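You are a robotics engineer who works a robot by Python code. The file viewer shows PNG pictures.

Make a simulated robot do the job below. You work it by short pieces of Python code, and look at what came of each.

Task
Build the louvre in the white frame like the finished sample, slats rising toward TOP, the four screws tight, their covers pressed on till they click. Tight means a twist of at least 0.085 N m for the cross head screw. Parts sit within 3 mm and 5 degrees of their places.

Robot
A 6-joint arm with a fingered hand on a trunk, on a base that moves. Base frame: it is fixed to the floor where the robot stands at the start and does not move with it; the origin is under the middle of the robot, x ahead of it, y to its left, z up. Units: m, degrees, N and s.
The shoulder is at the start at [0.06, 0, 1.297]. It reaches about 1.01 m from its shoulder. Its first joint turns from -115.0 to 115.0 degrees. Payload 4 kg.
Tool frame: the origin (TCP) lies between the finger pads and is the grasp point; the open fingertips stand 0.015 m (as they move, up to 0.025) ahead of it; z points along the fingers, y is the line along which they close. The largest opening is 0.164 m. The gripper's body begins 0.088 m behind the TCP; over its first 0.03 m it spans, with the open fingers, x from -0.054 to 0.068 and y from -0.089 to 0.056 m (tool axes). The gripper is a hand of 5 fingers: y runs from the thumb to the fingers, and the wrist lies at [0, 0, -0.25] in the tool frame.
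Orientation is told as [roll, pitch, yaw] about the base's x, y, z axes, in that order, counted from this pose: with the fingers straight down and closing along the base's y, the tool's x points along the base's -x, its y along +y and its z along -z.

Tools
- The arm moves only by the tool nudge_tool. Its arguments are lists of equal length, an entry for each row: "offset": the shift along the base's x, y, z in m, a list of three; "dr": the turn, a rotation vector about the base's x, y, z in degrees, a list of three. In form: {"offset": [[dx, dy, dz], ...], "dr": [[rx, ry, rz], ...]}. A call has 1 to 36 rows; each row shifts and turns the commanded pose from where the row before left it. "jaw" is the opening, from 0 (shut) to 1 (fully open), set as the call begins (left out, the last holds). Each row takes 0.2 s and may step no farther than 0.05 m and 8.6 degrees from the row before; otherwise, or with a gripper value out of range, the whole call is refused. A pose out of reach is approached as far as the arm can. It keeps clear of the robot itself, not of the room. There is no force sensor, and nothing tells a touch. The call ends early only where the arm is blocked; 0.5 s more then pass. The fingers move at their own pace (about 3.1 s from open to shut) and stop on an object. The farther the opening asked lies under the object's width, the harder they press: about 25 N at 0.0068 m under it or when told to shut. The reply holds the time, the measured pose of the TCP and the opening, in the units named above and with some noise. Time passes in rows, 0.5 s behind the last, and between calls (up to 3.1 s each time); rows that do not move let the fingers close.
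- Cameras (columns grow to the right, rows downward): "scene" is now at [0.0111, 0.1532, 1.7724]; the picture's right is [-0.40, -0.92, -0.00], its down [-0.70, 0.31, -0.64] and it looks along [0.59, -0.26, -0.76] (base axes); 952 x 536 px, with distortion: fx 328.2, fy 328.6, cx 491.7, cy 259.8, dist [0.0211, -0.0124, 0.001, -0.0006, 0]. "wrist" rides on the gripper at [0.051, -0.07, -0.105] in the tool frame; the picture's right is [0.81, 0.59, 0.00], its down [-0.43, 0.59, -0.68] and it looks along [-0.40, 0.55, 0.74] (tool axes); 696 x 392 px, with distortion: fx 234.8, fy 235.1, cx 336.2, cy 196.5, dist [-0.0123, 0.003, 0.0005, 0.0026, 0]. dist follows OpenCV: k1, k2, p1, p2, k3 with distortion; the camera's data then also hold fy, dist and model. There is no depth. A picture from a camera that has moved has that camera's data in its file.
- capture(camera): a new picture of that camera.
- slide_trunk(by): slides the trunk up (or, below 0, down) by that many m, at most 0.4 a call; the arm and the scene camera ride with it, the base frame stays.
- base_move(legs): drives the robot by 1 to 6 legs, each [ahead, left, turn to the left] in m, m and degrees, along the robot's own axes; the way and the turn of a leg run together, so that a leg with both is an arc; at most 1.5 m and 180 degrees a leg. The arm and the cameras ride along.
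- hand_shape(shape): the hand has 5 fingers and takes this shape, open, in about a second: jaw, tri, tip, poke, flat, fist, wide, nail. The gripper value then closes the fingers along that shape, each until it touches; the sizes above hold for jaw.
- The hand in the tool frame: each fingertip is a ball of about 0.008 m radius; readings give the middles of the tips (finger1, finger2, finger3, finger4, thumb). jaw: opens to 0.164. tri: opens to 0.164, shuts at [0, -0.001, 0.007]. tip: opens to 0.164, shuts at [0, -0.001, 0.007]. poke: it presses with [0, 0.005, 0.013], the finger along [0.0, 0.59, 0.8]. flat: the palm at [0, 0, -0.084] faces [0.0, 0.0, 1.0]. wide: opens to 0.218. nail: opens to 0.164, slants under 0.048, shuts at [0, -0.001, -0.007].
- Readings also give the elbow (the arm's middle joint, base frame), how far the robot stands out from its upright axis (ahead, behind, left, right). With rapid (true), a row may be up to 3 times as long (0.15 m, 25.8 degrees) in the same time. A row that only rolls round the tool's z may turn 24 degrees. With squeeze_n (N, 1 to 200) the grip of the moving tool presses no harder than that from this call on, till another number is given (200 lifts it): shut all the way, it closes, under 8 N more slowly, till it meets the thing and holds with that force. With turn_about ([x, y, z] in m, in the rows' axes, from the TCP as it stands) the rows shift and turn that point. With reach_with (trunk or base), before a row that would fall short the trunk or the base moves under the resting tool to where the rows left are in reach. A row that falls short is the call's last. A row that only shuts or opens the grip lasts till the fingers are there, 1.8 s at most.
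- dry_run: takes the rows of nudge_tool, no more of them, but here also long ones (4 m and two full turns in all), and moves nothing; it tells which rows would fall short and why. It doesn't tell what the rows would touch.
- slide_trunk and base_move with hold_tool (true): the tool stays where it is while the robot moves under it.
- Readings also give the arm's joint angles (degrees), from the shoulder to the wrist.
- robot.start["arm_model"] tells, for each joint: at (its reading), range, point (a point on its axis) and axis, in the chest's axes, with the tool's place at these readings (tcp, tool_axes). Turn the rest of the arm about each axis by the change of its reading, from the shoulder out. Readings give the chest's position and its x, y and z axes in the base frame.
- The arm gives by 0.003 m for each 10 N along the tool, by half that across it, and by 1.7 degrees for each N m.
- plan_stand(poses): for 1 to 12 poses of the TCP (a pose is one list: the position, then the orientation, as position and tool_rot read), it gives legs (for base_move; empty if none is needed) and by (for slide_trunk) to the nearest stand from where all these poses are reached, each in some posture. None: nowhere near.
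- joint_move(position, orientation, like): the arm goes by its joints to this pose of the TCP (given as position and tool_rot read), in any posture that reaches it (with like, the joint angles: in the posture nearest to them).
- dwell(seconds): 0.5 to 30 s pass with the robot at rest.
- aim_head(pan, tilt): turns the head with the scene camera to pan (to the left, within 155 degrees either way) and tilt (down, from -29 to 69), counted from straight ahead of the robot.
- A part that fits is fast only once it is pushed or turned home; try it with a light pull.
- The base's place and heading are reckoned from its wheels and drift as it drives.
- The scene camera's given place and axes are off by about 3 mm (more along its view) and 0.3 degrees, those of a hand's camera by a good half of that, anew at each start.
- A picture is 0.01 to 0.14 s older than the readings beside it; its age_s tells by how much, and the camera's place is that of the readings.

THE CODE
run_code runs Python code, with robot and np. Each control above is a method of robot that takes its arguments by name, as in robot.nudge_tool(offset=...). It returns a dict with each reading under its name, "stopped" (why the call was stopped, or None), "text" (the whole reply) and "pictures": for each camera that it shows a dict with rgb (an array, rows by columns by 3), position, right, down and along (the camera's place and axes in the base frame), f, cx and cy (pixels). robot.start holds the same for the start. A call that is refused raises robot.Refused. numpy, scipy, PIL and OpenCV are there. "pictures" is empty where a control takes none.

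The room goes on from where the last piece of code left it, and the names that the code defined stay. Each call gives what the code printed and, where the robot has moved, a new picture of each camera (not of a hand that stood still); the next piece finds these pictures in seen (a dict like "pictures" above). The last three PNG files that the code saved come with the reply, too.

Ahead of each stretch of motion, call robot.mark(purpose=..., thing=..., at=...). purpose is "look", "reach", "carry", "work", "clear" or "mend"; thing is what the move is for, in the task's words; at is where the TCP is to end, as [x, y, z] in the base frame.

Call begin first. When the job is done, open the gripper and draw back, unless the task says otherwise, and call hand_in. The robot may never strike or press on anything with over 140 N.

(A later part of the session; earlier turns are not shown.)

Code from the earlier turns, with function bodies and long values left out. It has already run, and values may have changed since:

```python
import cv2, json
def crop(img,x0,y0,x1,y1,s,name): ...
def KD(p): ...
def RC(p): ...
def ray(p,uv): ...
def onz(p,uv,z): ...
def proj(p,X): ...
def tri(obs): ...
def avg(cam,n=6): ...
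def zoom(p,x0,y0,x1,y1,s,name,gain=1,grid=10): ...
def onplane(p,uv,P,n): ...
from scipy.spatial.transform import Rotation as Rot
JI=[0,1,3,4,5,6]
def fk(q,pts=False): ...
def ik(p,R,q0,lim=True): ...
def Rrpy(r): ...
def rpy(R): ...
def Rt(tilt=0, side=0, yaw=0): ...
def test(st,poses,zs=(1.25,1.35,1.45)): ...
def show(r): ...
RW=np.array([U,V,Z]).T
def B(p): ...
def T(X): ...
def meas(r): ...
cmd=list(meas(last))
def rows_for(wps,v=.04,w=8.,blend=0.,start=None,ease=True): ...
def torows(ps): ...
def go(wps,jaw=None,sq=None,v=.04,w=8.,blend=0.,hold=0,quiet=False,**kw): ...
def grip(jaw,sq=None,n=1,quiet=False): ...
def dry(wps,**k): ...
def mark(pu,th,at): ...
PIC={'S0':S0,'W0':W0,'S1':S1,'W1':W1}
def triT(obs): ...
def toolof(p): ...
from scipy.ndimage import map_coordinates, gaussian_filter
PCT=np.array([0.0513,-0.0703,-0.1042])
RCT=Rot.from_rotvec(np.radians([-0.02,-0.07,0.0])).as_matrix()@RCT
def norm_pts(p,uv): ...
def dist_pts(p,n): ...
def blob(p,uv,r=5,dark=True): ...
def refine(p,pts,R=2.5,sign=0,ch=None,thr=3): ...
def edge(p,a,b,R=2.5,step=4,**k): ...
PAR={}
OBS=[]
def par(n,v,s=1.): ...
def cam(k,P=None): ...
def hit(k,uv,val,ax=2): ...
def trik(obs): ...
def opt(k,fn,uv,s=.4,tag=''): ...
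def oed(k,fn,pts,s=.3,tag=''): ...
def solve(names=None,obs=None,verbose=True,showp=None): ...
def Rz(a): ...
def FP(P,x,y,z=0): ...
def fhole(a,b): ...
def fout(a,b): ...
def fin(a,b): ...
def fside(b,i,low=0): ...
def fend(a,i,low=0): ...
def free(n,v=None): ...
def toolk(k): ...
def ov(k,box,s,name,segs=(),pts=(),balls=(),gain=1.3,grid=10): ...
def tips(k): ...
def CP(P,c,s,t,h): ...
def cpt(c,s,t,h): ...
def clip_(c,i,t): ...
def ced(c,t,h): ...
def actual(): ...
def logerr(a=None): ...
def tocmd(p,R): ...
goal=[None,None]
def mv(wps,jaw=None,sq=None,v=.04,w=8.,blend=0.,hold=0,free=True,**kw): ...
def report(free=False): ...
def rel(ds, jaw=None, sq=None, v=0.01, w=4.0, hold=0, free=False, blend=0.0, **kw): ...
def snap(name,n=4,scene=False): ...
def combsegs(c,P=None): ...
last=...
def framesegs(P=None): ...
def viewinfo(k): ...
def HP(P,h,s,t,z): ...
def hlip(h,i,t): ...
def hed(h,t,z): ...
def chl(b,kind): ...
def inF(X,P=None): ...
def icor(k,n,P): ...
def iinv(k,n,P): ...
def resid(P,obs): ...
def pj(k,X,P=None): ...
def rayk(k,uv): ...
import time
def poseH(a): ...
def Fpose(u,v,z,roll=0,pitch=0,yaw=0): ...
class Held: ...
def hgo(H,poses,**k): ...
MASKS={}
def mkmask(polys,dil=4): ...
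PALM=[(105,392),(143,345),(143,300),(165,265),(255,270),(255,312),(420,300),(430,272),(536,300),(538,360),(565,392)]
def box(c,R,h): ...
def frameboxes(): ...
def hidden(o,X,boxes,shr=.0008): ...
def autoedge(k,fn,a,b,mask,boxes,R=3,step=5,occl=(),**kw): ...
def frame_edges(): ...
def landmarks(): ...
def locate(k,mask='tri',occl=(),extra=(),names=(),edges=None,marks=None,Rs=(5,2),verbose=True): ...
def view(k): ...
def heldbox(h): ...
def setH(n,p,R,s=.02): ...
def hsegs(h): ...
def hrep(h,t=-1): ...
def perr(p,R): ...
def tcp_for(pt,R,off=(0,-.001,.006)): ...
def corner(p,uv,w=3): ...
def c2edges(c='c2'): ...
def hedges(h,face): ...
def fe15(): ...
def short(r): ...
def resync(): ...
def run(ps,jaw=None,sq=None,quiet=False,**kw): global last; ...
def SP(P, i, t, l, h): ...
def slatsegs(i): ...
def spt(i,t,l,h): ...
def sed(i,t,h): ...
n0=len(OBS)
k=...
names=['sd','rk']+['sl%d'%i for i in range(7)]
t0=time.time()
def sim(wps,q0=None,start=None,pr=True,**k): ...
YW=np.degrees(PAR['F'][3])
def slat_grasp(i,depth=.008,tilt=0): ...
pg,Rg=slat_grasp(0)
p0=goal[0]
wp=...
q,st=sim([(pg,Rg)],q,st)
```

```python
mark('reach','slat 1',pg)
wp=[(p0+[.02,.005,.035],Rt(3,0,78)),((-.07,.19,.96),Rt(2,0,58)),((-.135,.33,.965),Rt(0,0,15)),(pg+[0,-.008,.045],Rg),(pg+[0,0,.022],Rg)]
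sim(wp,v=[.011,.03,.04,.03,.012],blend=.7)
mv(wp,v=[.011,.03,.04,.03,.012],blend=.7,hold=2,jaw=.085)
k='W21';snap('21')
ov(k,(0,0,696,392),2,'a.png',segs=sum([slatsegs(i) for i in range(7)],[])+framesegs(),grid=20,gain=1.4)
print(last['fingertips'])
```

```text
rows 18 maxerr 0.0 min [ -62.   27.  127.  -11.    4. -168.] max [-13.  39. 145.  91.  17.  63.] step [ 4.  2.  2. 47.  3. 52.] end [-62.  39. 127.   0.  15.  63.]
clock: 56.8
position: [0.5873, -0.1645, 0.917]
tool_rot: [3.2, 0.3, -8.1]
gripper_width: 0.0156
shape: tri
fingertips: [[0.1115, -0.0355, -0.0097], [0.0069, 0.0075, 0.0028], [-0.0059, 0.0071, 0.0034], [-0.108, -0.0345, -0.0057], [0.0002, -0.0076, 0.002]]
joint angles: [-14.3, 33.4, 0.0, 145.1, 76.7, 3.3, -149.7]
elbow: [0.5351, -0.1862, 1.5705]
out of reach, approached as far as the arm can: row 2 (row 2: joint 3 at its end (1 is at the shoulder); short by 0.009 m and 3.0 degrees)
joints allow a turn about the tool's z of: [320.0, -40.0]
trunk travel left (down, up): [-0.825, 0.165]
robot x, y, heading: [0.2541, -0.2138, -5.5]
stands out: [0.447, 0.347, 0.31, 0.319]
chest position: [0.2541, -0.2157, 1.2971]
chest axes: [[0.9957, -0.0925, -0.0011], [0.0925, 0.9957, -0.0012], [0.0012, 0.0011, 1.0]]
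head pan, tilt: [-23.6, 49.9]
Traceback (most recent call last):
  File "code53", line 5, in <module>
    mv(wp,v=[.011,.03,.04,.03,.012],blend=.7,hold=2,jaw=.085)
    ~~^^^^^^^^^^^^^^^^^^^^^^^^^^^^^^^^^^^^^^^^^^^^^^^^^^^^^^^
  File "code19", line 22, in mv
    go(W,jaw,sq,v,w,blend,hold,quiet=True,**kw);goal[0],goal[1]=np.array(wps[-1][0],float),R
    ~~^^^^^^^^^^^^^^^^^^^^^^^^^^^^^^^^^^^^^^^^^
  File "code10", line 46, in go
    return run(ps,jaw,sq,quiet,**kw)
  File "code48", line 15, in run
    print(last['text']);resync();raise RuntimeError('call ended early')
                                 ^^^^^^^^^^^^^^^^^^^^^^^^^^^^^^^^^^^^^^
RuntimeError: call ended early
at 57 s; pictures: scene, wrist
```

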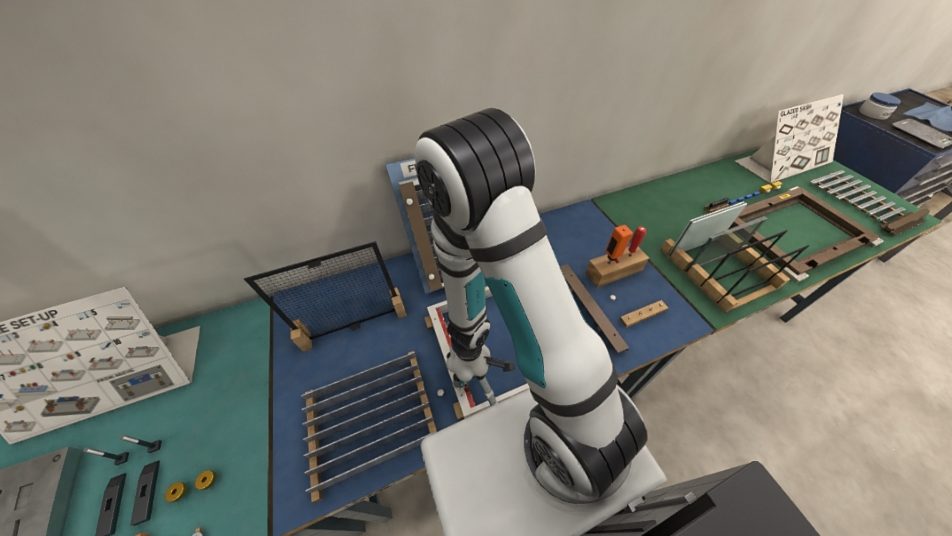

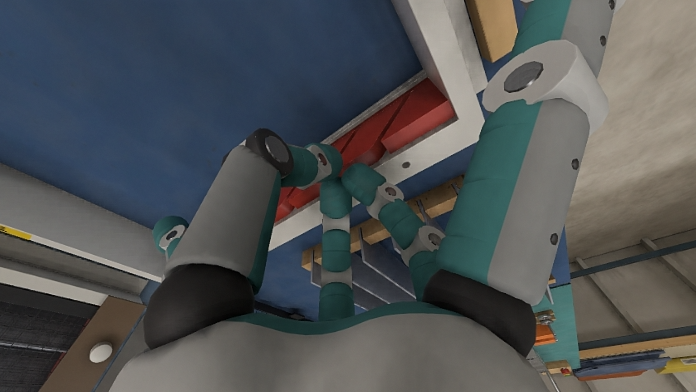

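```python
_run=run
def dryps(ps):
    off,dr=torows(ps[:36]);return robot.dry_run(offset=off,dr=dr)['text']
def run(ps,jaw=None,sq=None,quiet=False,**kw):
    if len(ps)>2:
        t=dryps(ps)
        if not t.startswith('every row'): raise RuntimeError('dry run: '+t)
    return _run(ps,jaw,sq,quiet,**kw)
def drymv(wps,**k):
    W=[];R=goal[1]
    for p,Q in wps:
        R=R if Q is None else Q;W.append(tocmd(p,R))
    sim(W,**k);print(dryps(rows_for(W,**k)).split('\n')[0])
p0=goal[0].copy();print(p0)
wp=[(p0+[.03,.012,.025],Rot.from_euler('y',3,degrees=True).as_matrix()@goal[1]),((-.06,.21,.96),Rt(3,0,58)),((-.135,.335,.965),Rt(0,0,15)),(pg+[0,-.008,.045],Rg),(pg+[0,0,.022],Rg)]
drymv(wp,v=[.012,.03,.04,.03,.012],blend=.7)
```

```text
[-0.0957  0.1301  0.917 ]
rows 19 maxerr 0.0 min [ -62.   28.  127.   -3.    3. -150.] max [-14.  39. 145.  77.  18.  63.] step [ 4.  2.  2. 24.  3. 24.] end [-62.  39. 127.   0.  14.  63.]
every row is in reach
at 57 s; pictures: scene, wrist
```

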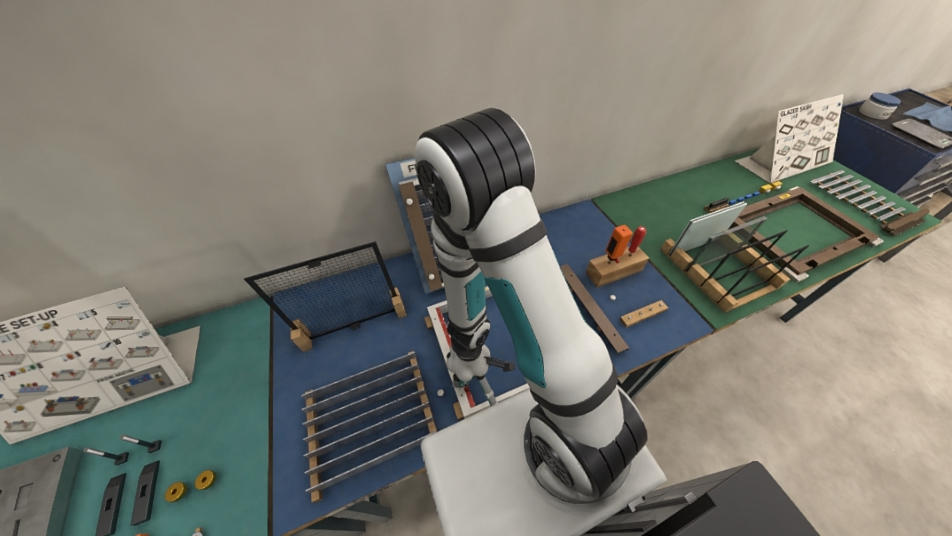

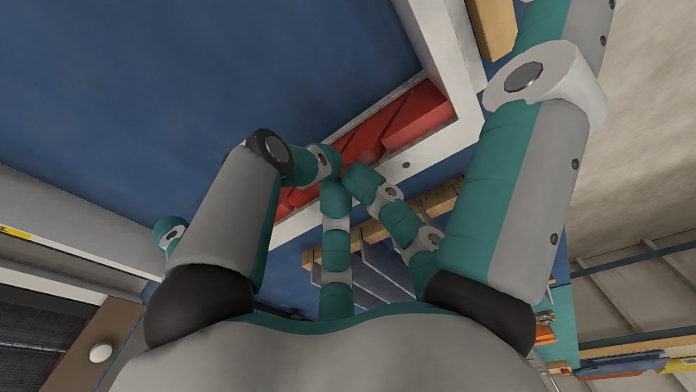

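```python
mv(wp,v=[.012,.03,.04,.03,.012],blend=.7,hold=2,jaw=.115)
k='W21';snap('21')
ov(k,(0,0,696,392),2,'a.png',segs=sum([slatsegs(i) for i in range(7)],[])+framesegs(),grid=20,gain=1.4)
print(last['fingertips'])
```

```text
t 61.2 p [-0.1822  0.3933  0.9182] off mm [-0.7 -0.   1.8] deg [0.1  0.03 0.15] w 0.0184 stop None
[[0.1115, -0.0355, -0.0097], [0.0112, 0.0142, 0.0052], [-0.0097, 0.0141, 0.0072], [-0.1103, -0.0362, -0.008], [0.0002, -0.0169, 0.0063]]
at 61 s; pictures: scene, wrist, a.png
```

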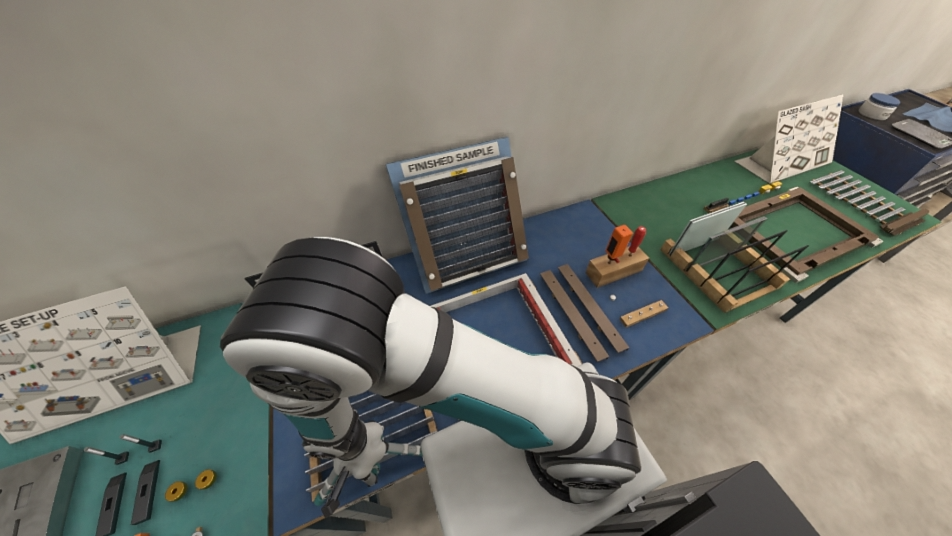

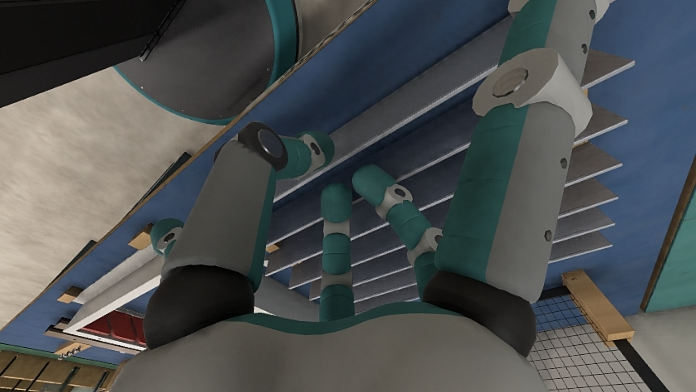

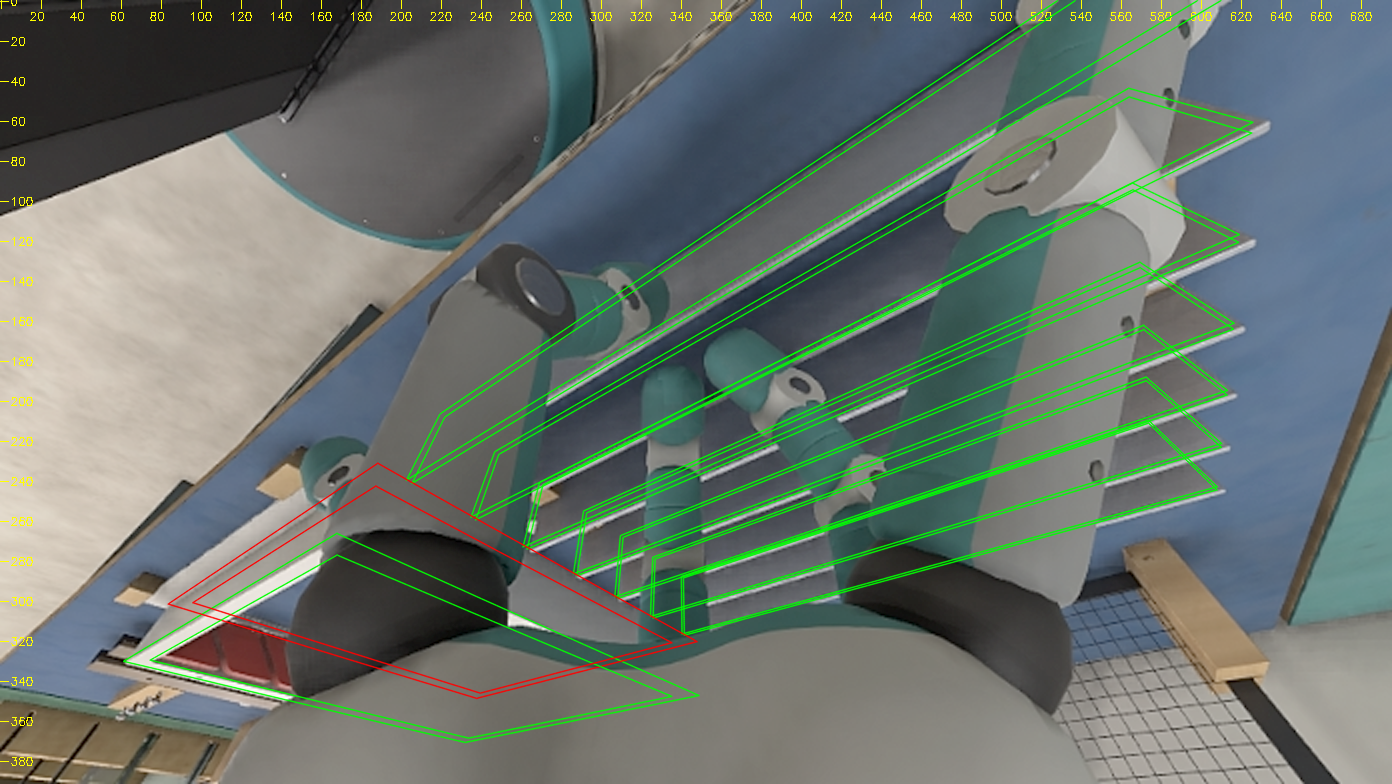

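```python
zoom(PIC['W21'],560,40,660,260,6,'a.png',gain=1.5)
zoom(PIC['W21'],250,150,380,330,7,'b.png',gain=1.8)
```

```text
at 61 s; pictures: a.png, b.png
```

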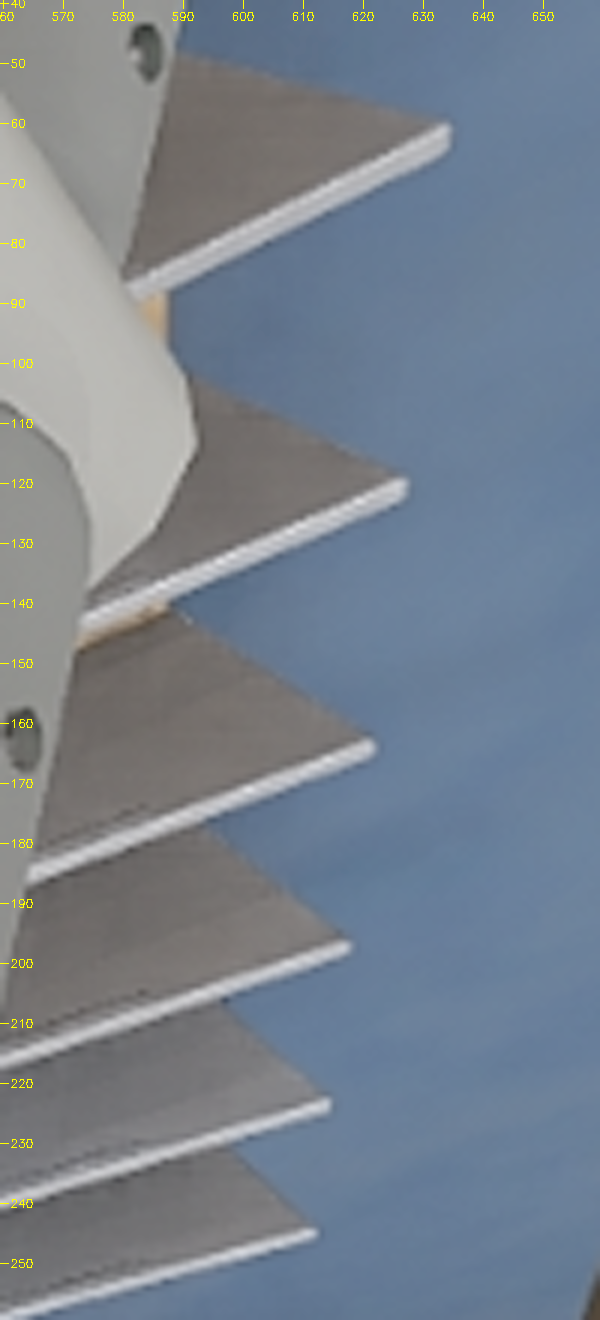

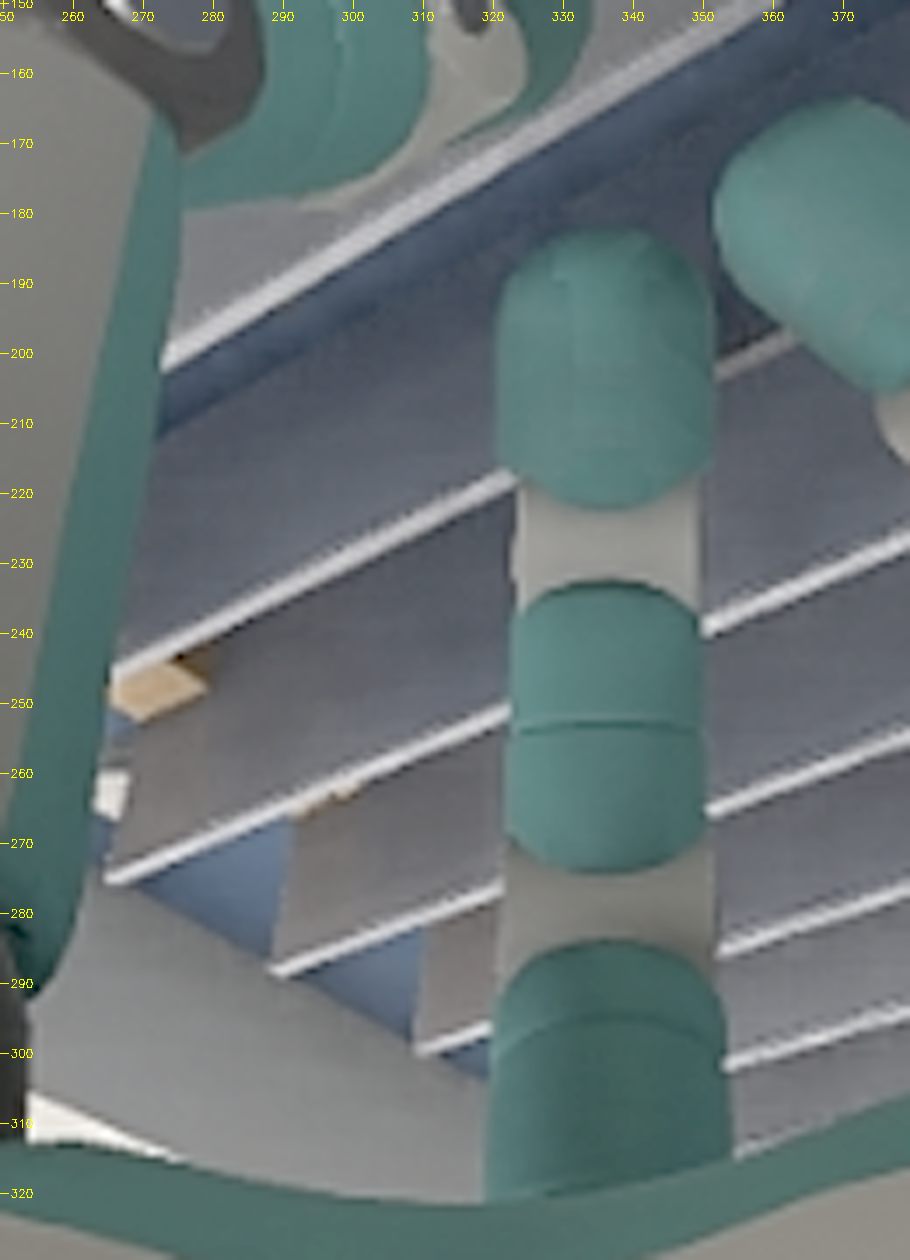

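```python
_refine=refine
def refine(p,pts,R=2.5,sign=0,ch=None,thr=3,ridge=0):
    if not ridge: return _refine(p,pts,R,sign,ch,thr)
    g=p['rgb'].astype(float).mean(2);pts=np.array(pts)
    t=np.gradient(pts,axis=0);t/=np.linalg.norm(t,axis=1)[:,None];nr=np.c_[-t[:,1],t[:,0]]
    s=np.arange(-R-ridge,R+ridge+.01,.25);out=[];H_,W_=g.shape
    for q,tt,nn in zip(pts,t,nr):
        if not(R+ridge<q[0]<W_-R-ridge-1 and R+ridge<q[1]<H_-R-ridge-1): continue
        xy=q+s[:,None,None]*nn+np.array([-1.5,-.5,.5,1.5])[None,:,None]*tt
        pr=map_coordinates(g,[xy[...,1],xy[...,0]],order=1).mean(1);i=pr.argmax()
        if i<4 or i>len(s)-5: continue
        lo,hi=pr[:i].min(),pr[i:].min()
        if pr[i]-max(lo,hi)<12: continue
        a=i
        while pr[a]>(pr[i]+lo)/2: a-=1
        b=i
        while pr[b]>(pr[i]+hi)/2: b+=1
        sa=s[a]+.25*((pr[i]+lo)/2-pr[a])/(pr[a+1]-pr[a]);sb=s[b]-.25*((pr[i]+hi)/2-pr[b])/(pr[b-1]-pr[b])
        out.append(q+nn*(sa+sb)/2)
    return np.array(out)
def rackedges(ids): return lambda:[(sed(i,0,0),SP(PAR,i,0,-.98,0),SP(PAR,i,0,.98,0),'top%d'%i,{'ridge':3.5,'step':7}) for i in ids]
k='W21'
for i,l,uv in [(1,1,(634.6,62.3)),(2,1,(627.4,120.5)),(3,1,(622.2,163.7)),(4,1,(618.2,197)),(5,1,(614.7,223.4)),(6,1,(612.3,244.8)),(2,-1,(264.7,275.5)),(3,-1,(288.3,288.7)),(4,-1,(308.7,300.3))]: opt(k,spt(i,0,l,0),uv,.4,'sl%d'%i)
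solve(['vW21'],[o for o in OBS if o[1]==k],verbose=False)
locate(k,'tri20',occl=[heldbox('hR')],extra=rackedges(range(7)),Rs=(3,2),verbose=False)
vs=['vW15','vW16','vW20','vW4','vW5c','vW21']
solve(names+vs,[o for o in OBS if o[5].startswith('sl') or 'v'+o[1] in vs],showp=names+['vW21'])
print(viewinfo(k)[0],cmd[0],meas(last)[0])
```

```text
sd [146.9   1.4  41.8 896. ] +- [0.2 0.1 0.4 0.1]
rk [-6.5] +- [0.6]
sl0 [-182.9  393.7    3.7] +- [0.2 0.4 6.2]
sl1 [-146.9  392.9    0. ] +- [ 0.2  0.3 20. ]
sl2 [-111.1  392.7    0. ] +- [ 0.2  0.3 20. ]
sl3 [-75.2 392.6   0. ] +- [ 0.2  0.3 20. ]
sl4 [-39.2 392.3   0. ] +- [ 0.1  0.2 20. ]
sl5 [ -3.3 392.   -4.7] +- [0.1 0.2 3.9]
sl6 [ 32.7 391.9  -0.5] +- [0.1 0.3 4.7]
vW21 [-1.9 -1.   2.   0.8  1.2  0.9] +- [0.3 0.3 0.3 1.2 0.6 0.6]
W4 c1lipf [0.2 0.8] | W4 m [-0.6  0.4] | W4 n [ 0.8 -0.5] | W4 c1t2 -0.6/1.3 | W5c c1lip [0.2 1.2] | W5c c1lip [0.2 0.8] | W5c c2lip [0.8 0.5] | W15 lip [0.2 1. ] | W15 lip [-0.2  1.2] | W15 @chb -0.5/0.1 | W15 @cho 0.5/0.1 | W16 @chb -0.5/0.2 | W16 @cho 0.6/0.1 | W16 @lip -0.0/0.5 | W20 @top -0.2/0.5 | W16 sl0 [-0.9  0.6] | W15 sl0 [ 0.4 -0.6] | W15 sl0 [-2.  -0.2] | S1 sl1 [-0.7 -0.5] | S1 sl2 [-0.8 -0.6] | S1 sl3 [-0.9 -0.3] | S1 sl4 [-0.8 -0.3] | S1 sl5 [-0.9 -0.2] | S1 sl6 [-0.9 -0. ] | W16 sl0 0.0/0.6 | W21 @so-1 -1.1/0.1 | W21 @h-1-1 [ 0.9 -1.3] | W21 @s2n [ 0.3 -1.1]
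[-0.1827  0.3917  0.916 ] [-0.1816  0.3929  0.9154] [-0.183   0.3931  0.9157]
at 61 s; pictures: none, as the robot has not moved
```

```python
for i in range(7): PAR['sl%d'%i][:]=[-.1829+.03594*i,.3931-.0002*i,0]
def slot_point(i,along=0,dv=0,db=0):
    # point on the slot's centre line, mm up along it from the mouth; db toward the upper side
    return FP(PAR,(-115.3+42*i+3+.7071*(along-db))*1e-3,dv*1e-3,(-4.7+.7071*(along+db))*1e-3)
def tcp_slat(P,al,grip=.040):
    R=Rt(al,0,YW);return P-R@np.array([0,-.0012,grip]),R
def take(i,k):
    pg,Rg=slat_grasp(i);p,R=viewinfo(k);goal[0],goal[1]=p,R;d=pg-p;dr=Rot.from_matrix(Rg@R.T).as_rotvec(degrees=True);print('to go',np.round(d*1e3,1),np.round(dr,2))
    rel([(np.array([d[0],d[1],-.007]),dr),(np.array([0,0,d[2]+.007]),None)],v=.008,hold=1)
    grip(0,sq=20);print(last['fingertips'])
take(0,'W21')
k='W22';snap('22')
pg,Rg=slat_grasp(0)
pi,Ri=tcp_slat(slot_point(0,13),45)
mark('carry','slat 1',tcp_slat(slot_point(0,-40),45)[0])
wp=[(pg+[0,0,.028],Rg),(pg+[.003,-.005,.062],Rg),((-.125,.24,.965),Rt(27,0,YW)),(pi+[.004,.03,.018],Ri),(pi,Ri)]
drymv(wp,v=[.014,.03,.045,.045,.012],blend=.7)
mv(wp,v=[.014,.03,.045,.045,.012],blend=.7,hold=2)
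snap('23',scene=True)
ov('W22',(0,0,696,392),2,'a.png',grid=20,gain=1.4)
ov('W23',(0,0,696,392),2,'b.png',segs=framesegs()+hsegs('hR')+hsegs('hL'),grid=20,gain=1.4)
zoom(PIC['S23'],420,280,600,430,6,'c.png',gain=1.3)
```

```text
to go [  1.    1.4 -21.7] [-0.2  -0.01 -0.15]
t 62.3 p [-0.1821  0.3931  0.895 ] off mm [-0.4 -0.   0.8] deg [ 0.08  0.1  -0.05] w 0.0184 stop None
t 63.6 p [-0.1817  0.3939  0.8958] err mm [-1.2 -0.5  2.1] deg [0.1  0.11 0.33] w 0.0001
[[0.1075, -0.035, -0.0067], [0.0062, 0.0063, 0.0076], [-0.0061, 0.0058, 0.0084], [-0.1081, -0.0347, -0.0069], [0.0, -0.0067, 0.0071]]
rows 16 maxerr 0.0 min [-62.  31. 111.  -4.  12.  -2.] max [  6.  53. 131.  21.  63.  63.] step [ 9.  4.  4. 11.  8. 18.] end [  6.  53. 111.  -4.  61.  -2.]
every row is in reach
t 67.7 p [-0.0837  0.0018  0.928 ] off mm [ 1.2 -1.3  1. ] deg [0.2  0.08 0.13] w 0.0001 stop None
at 68 s; pictures: scene, wrist, a.png, b.png, c.png
```

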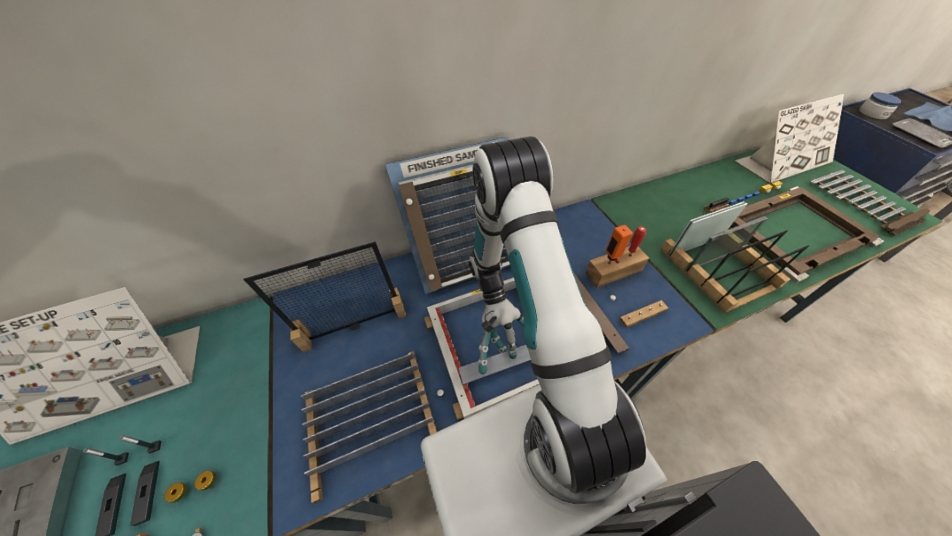

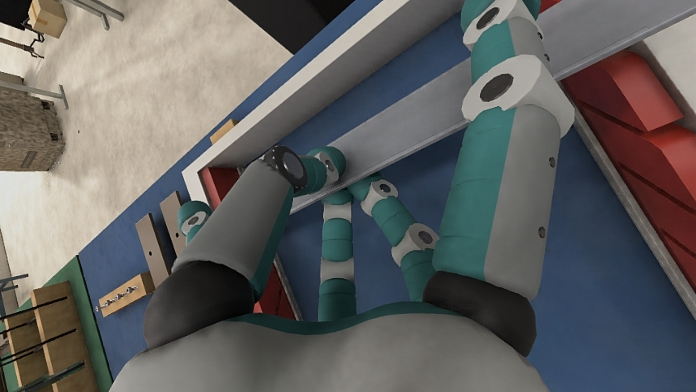

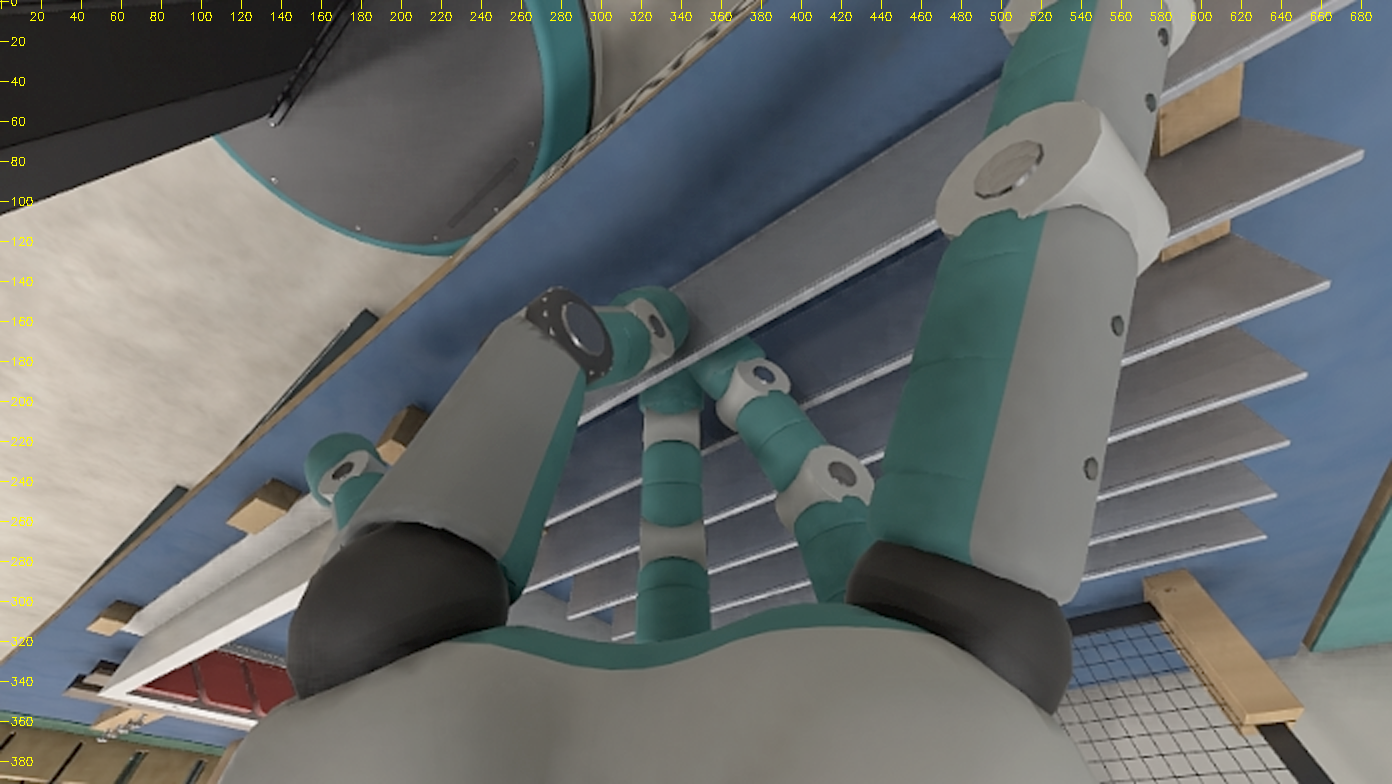

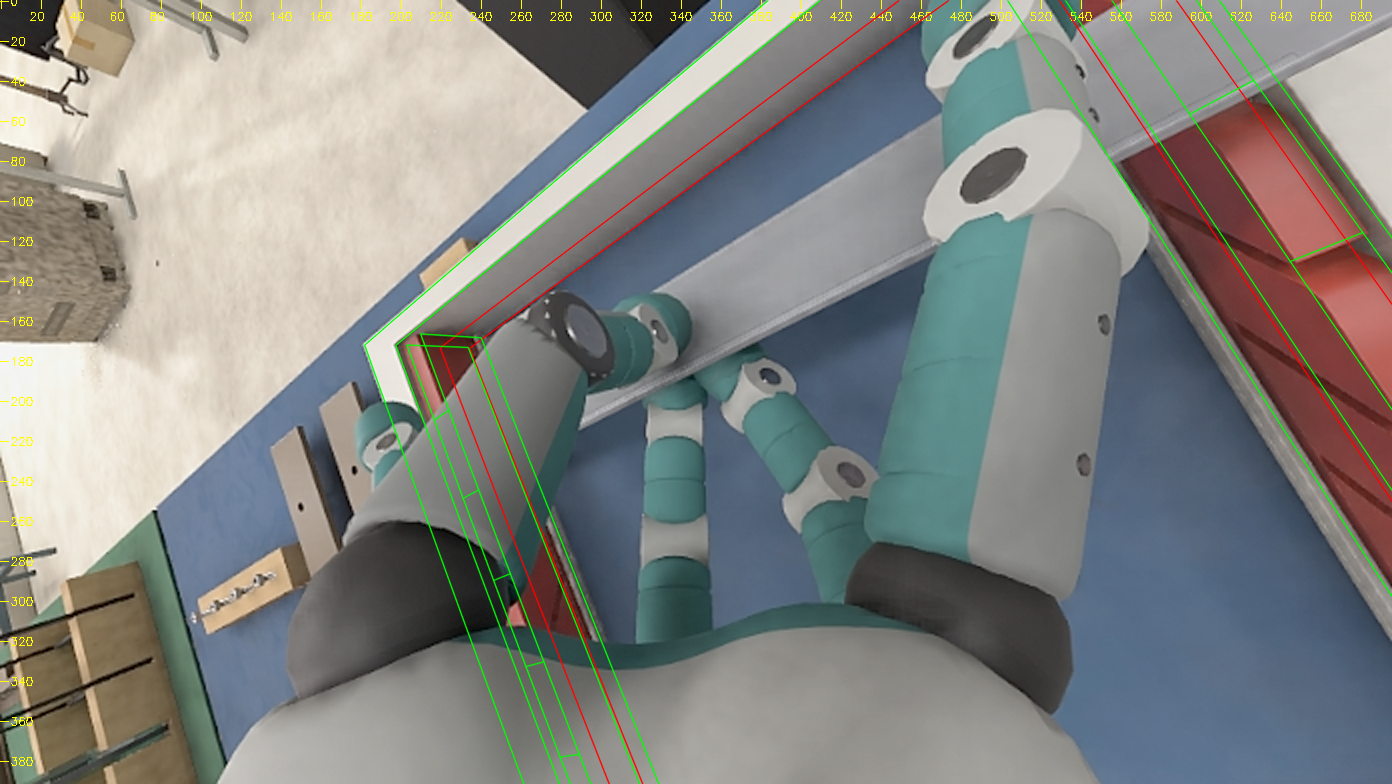

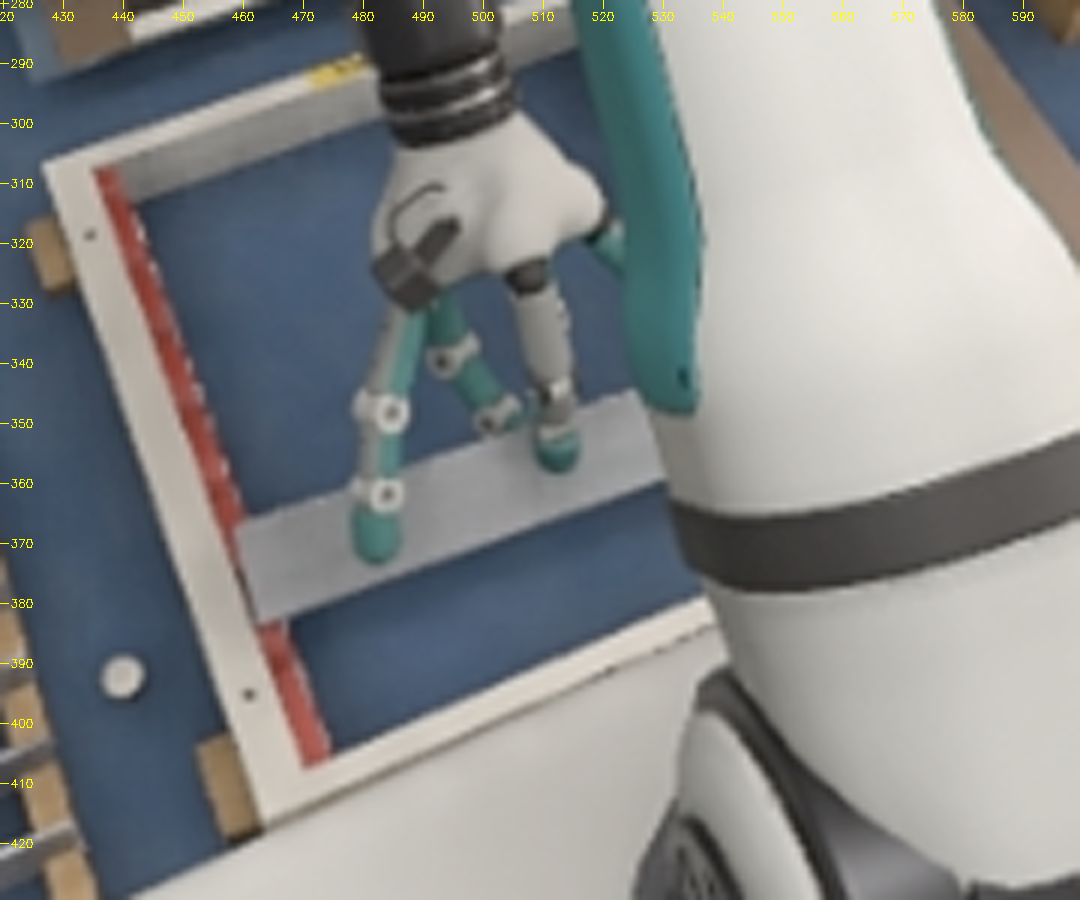

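```python
print(last['fingertips'])
zoom(PIC['W23'],280,40,490,230,6,'a.png',gain=1.)
zoom(PIC['W23'],520,0,696,200,6,'b.png',gain=1.)
zoom(PIC['W22'],280,40,490,230,6,'c.png',gain=1.3)
```

```text
[[0.0893, -0.0288, 0.0056], [0.0073, 0.0074, 0.0083], [-0.0044, 0.0062, 0.0092], [-0.0943, -0.0304, 0.003], [0.0, -0.0062, 0.0057]]
at 68 s; pictures: a.png, b.png, c.png
```

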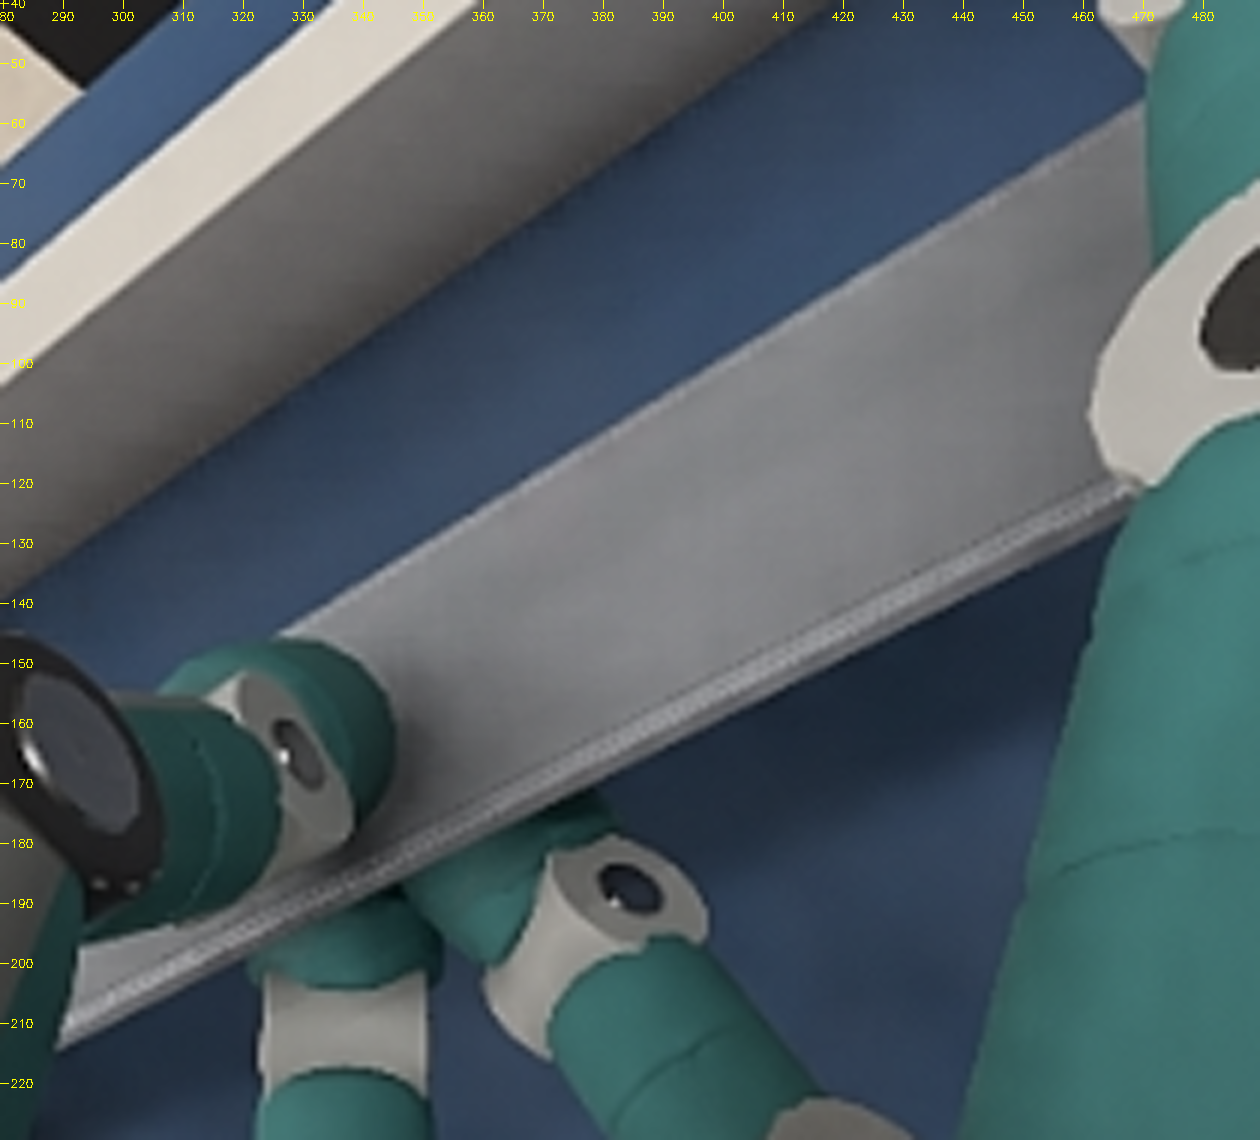

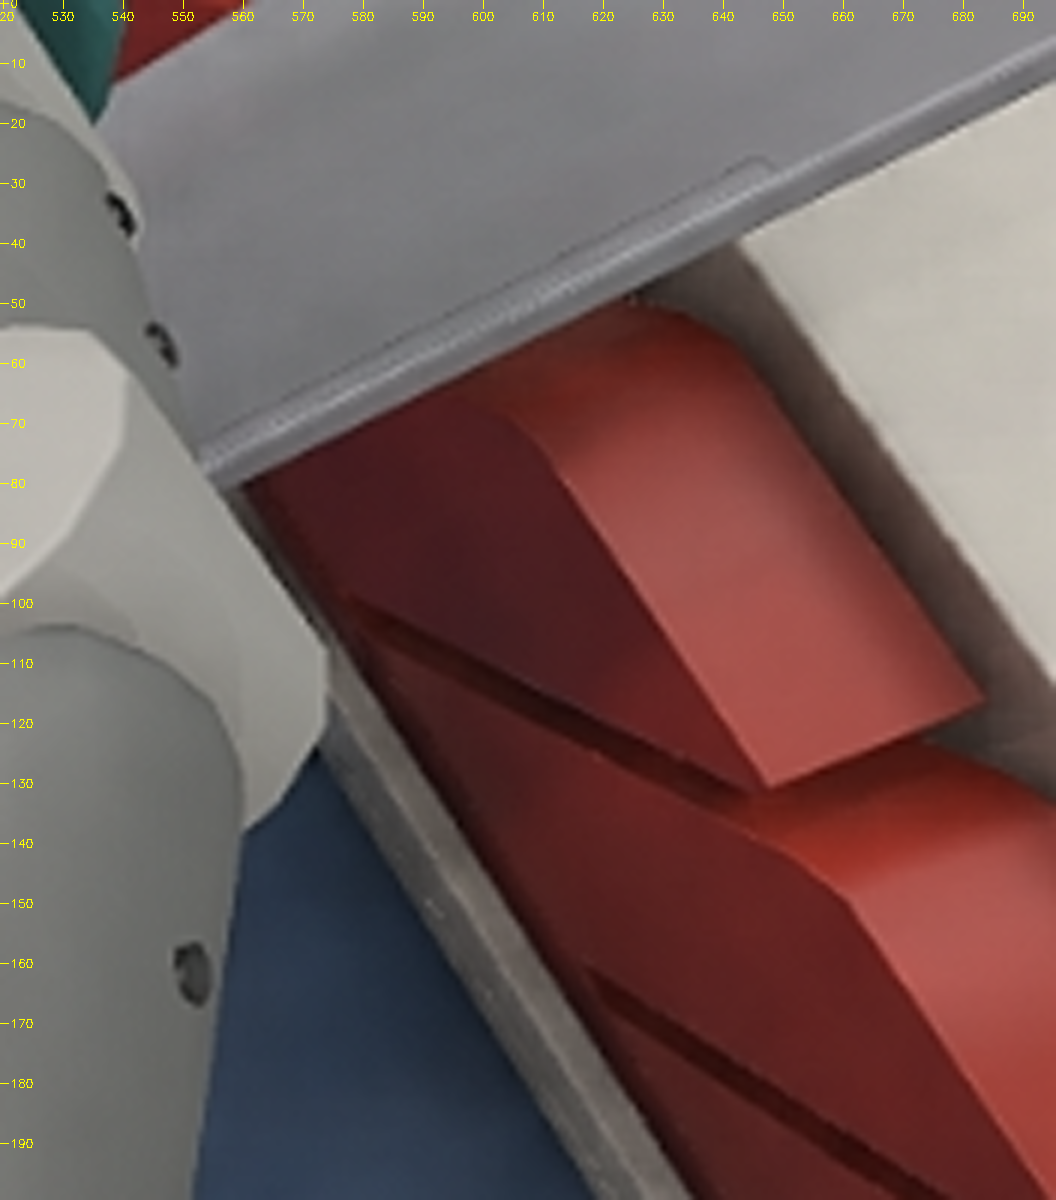

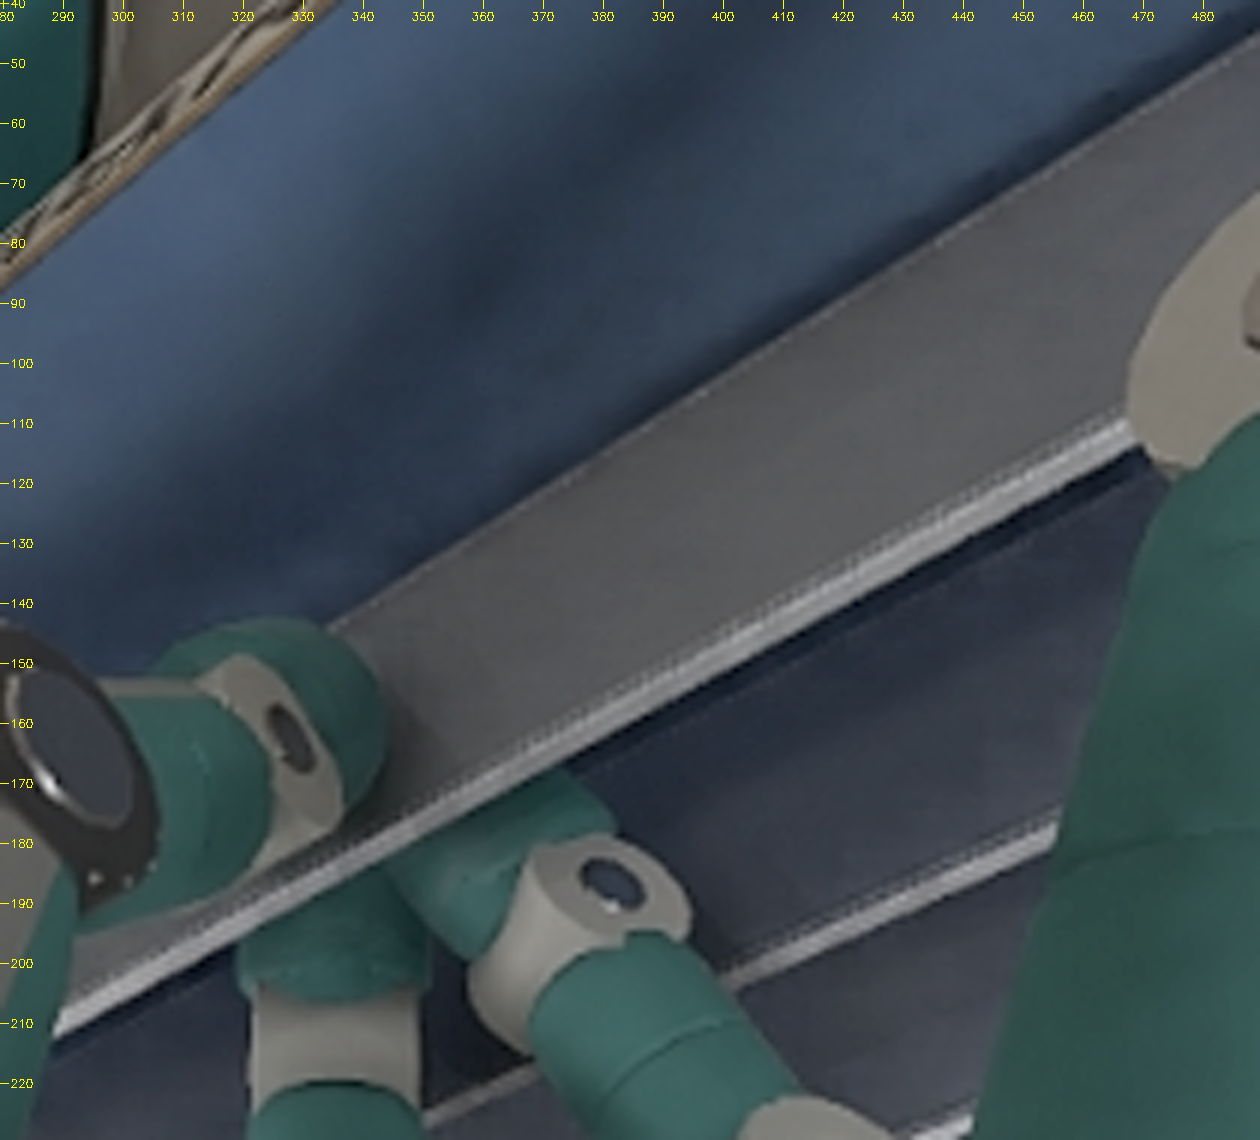

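```python
def gax(a):   # a: lower edge centre (3), roll about u, tilt, yaw
    R=Rz(a[5])@cv2.Rodrigues(np.array([a[3],0,0.]))[0]@cv2.Rodrigues(np.array([0,a[4],0.]))[0];return R   # columns: n (far face), l (left), a (up the slat)
def GP(P,g,t,l,h): a=P[g];d=P['sd'];return a[:3]+gax(a)@np.array([t*d[1],l*d[0],h*d[2]])
def ged(g,t,h): return lambda P:(GP(P,g,t,-1,h),GP(P,g,t,1,h))
def gend(g,t,l): return lambda P:(GP(P,g,t,l,0),GP(P,g,t,l,1))
def gbox(g): a=PAR[g];d=PAR['sd'];R=gax(a);return box(a[:3]+R[:,2]*d[2]/2,R,[d[1]+.0009,d[0],d[2]/2])
def gsegs(g):
    S=[]
    for t in(-1,1):
        for h in(0,1): S.append(ged(g,t,h)(PAR)+((255,255,0),))
        for l in(-1,1): S.append(gend(g,t,l)(PAR)+((255,255,0),))
    return S
def resid(P,obs):
    cs={};out=[]
    for ty,k,fn,n,s,tag in obs:
        if ty=='c': out.append(np.atleast_1d(fn(P))*1e3);continue
        if k not in cs: cs[k]=cam(k,P)
        o,R=cs[k];f=PIC[k]['f'];n=icor(k,n,P)
        if ty=='p':
            c=(fn(P)-o)@R;out.append((c[:2]/c[2]-n)*f)
        else:
            a,b=fn(P);A=(a-o)@R;Bq=(b-o)@R;l=np.array([A[1]*Bq[2]-A[2]*Bq[1],A[2]*Bq[0]-A[0]*Bq[2],A[0]*Bq[1]-A[1]*Bq[0]]);out.append((n@l[:2]+l[2])/np.hypot(l[0],l[1])*f)
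    return out
def toolP(k,P):
    o,R=cam(k,P);Rt_=R@(RCT@cv2.Rodrigues(P['dW'][3:])[0]).T;return o-Rt_@(PCT+RCT@P['dW'][:3]),Rt_
MASKS['sl']=mkmask([PALM,[(143,345),(148,295),(172,262),(190,235),(240,170),(262,155),(275,143),(300,150),(322,143),(345,155),(346,178),(320,192),(294,198),(262,295),(255,315)],[(319,190),(355,185),(357,325),(319,325)],[(343,185),(375,168),(400,183),(412,222),(440,228),(440,280),(410,300),(360,205)],[(460,0),(542,0),(548,70),(576,112),(560,140),(540,300),(538,360),(425,300),(428,275),(460,115)],[(176,237),(177,202),(210,198)]],3)
def comb_edges():
    E=frame_edges()
    for h in('hL','hR'):
        for e in hedges(h,1)():
            if e[3]!='foot': E.append((e[0],e[1],e[2],h+e[3]))
    return E
PAR['hL'][:]=np.r_[FP(PAR,0,.1417,-.0436),0,0,PAR['F'][3]];PAR['hR'][:]=np.r_[FP(PAR,-.0006,-.1417,-.0438),0,0,PAR['F'][3]]
k='W23';g='g23';par(g,np.r_[slot_point(0,13),0,np.radians(52),PAR['F'][3]],np.array([.02,.02,.02,.1,.3,.1]))
def gext(g): return lambda:[(ged(g,-1,0),)+ged(g,-1,0)(PAR)+('low',{'step':6}),(ged(g,1,1),)+ged(g,1,1)(PAR)+('topfar',{'step':6})]
def pinch(k,g,xoff=0):
    tp=np.array(PIC[k]['reading']['fingertips']);c=(tp[4]+(tp[1]+tp[2])/2)/2
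    def f(P):
        p,R=toolP(k,P);a=P[g];Q=gax(a);X=Q.T@(p+R@c-a[:3]);return [X[0]/.5,(X[1]-xoff)/.7]
    OBS[:]=[o for o in OBS if not(o[1]==k and o[5]=='pinch')];OBS.append(('c',k,f,np.zeros(2),1.,'pinch'))
def grep(g,i):
    out=[]
    for l in(1,-1):
        X=inF(GP(PAR,g,0,l,0))-inF(slot_point(i));out.append('%s end: along %.1f across %.1f v %.1f'%('left' if l>0 else 'right',(X[0]+X[2])*707.1,(X[2]-X[0])*707.1,X[1]*1e3))
    print(' ; '.join(out),'; tilt %.1f roll %.2f yaw %.2f'%(np.degrees(PAR[g][4]),np.degrees(PAR[g][3]),np.degrees(PAR[g][5]-PAR['F'][3])))
locate(k,'sl',occl=lambda:[gbox(g)],edges=comb_edges,Rs=(4,2))
oed(k,ged(g,-1,0),edge(PIC[k],(332,142),(466,59),R=2),.3,'low');oed(k,ged(g,-1,0),edge(PIC[k],(541,12),(554,4),R=1.5),.3,'low')
oed(k,ged(g,1,1),edge(PIC[k],(384,169),(462,128),R=2),.3,'top');oed(k,ged(g,1,1),edge(PIC[k],(562,78.5),(690,15),R=2),.3,'top');oed(k,ged(g,1,1),edge(PIC[k],(292,213),(318,201),R=2),.3,'top')
pinch(k,g)
solve(['vW23',g],[o for o in OBS if o[1]==k]);grep(g,0)
ov('S23',(430,320,560,410),9,'a.png',segs=gsegs(g)+framesegs()[:4]+framesegs()[8:12],gain=1.3)
p,R=viewinfo(k);print(R.T@gax(PAR[g]),R.T@(GP(PAR,g,0,0,1)-p))
```

```text
vW23 [-0.1 -0.6  1.2 -2.   0.7 -1.5] +- [0.4 0.3 0.1 1.3 1.2 1. ]

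used [('@so-1', 4), ('@si-1', 4), ('@eo-1', 51), ('@ei-1', 53), ('@si1', 17), ('@hLtop', 11), ('@hLtop', 12), ('@hLlip', 7), ('@hLtop', 10), ('@s2n', 2)]
tool [-0.0841  0.0015  0.9269] vs cmd [ 0.9 -1.2  0.9] [0.1  0.01 0.35] vs read [ 1.6 -0.3 -1.1]
vW23 [-0.1 -0.6  1.2 -2.   0.6 -1.5] +- [0.4 0.3 0.1 1.3 1.2 1. ]
g23 [-114.2    4.2  903.1   51.   939.2  -40.1] +- [0.3 0.7 0.6 8.6 7.6 1.9]

left end: along 24.1 across 4.5 v 147.5 ; right end: along 6.6 across 0.8 v -145.7 ; tilt 53.8 roll 2.92 yaw -1.92
[[ 0.0159  0.9982 -0.0587]
 [ 0.9883 -0.0068  0.1523]
 [ 0.1516 -0.0604 -0.9866]] [ 0.0001  0.0019 -0.0031]
at 68 s; pictures: a.png
```

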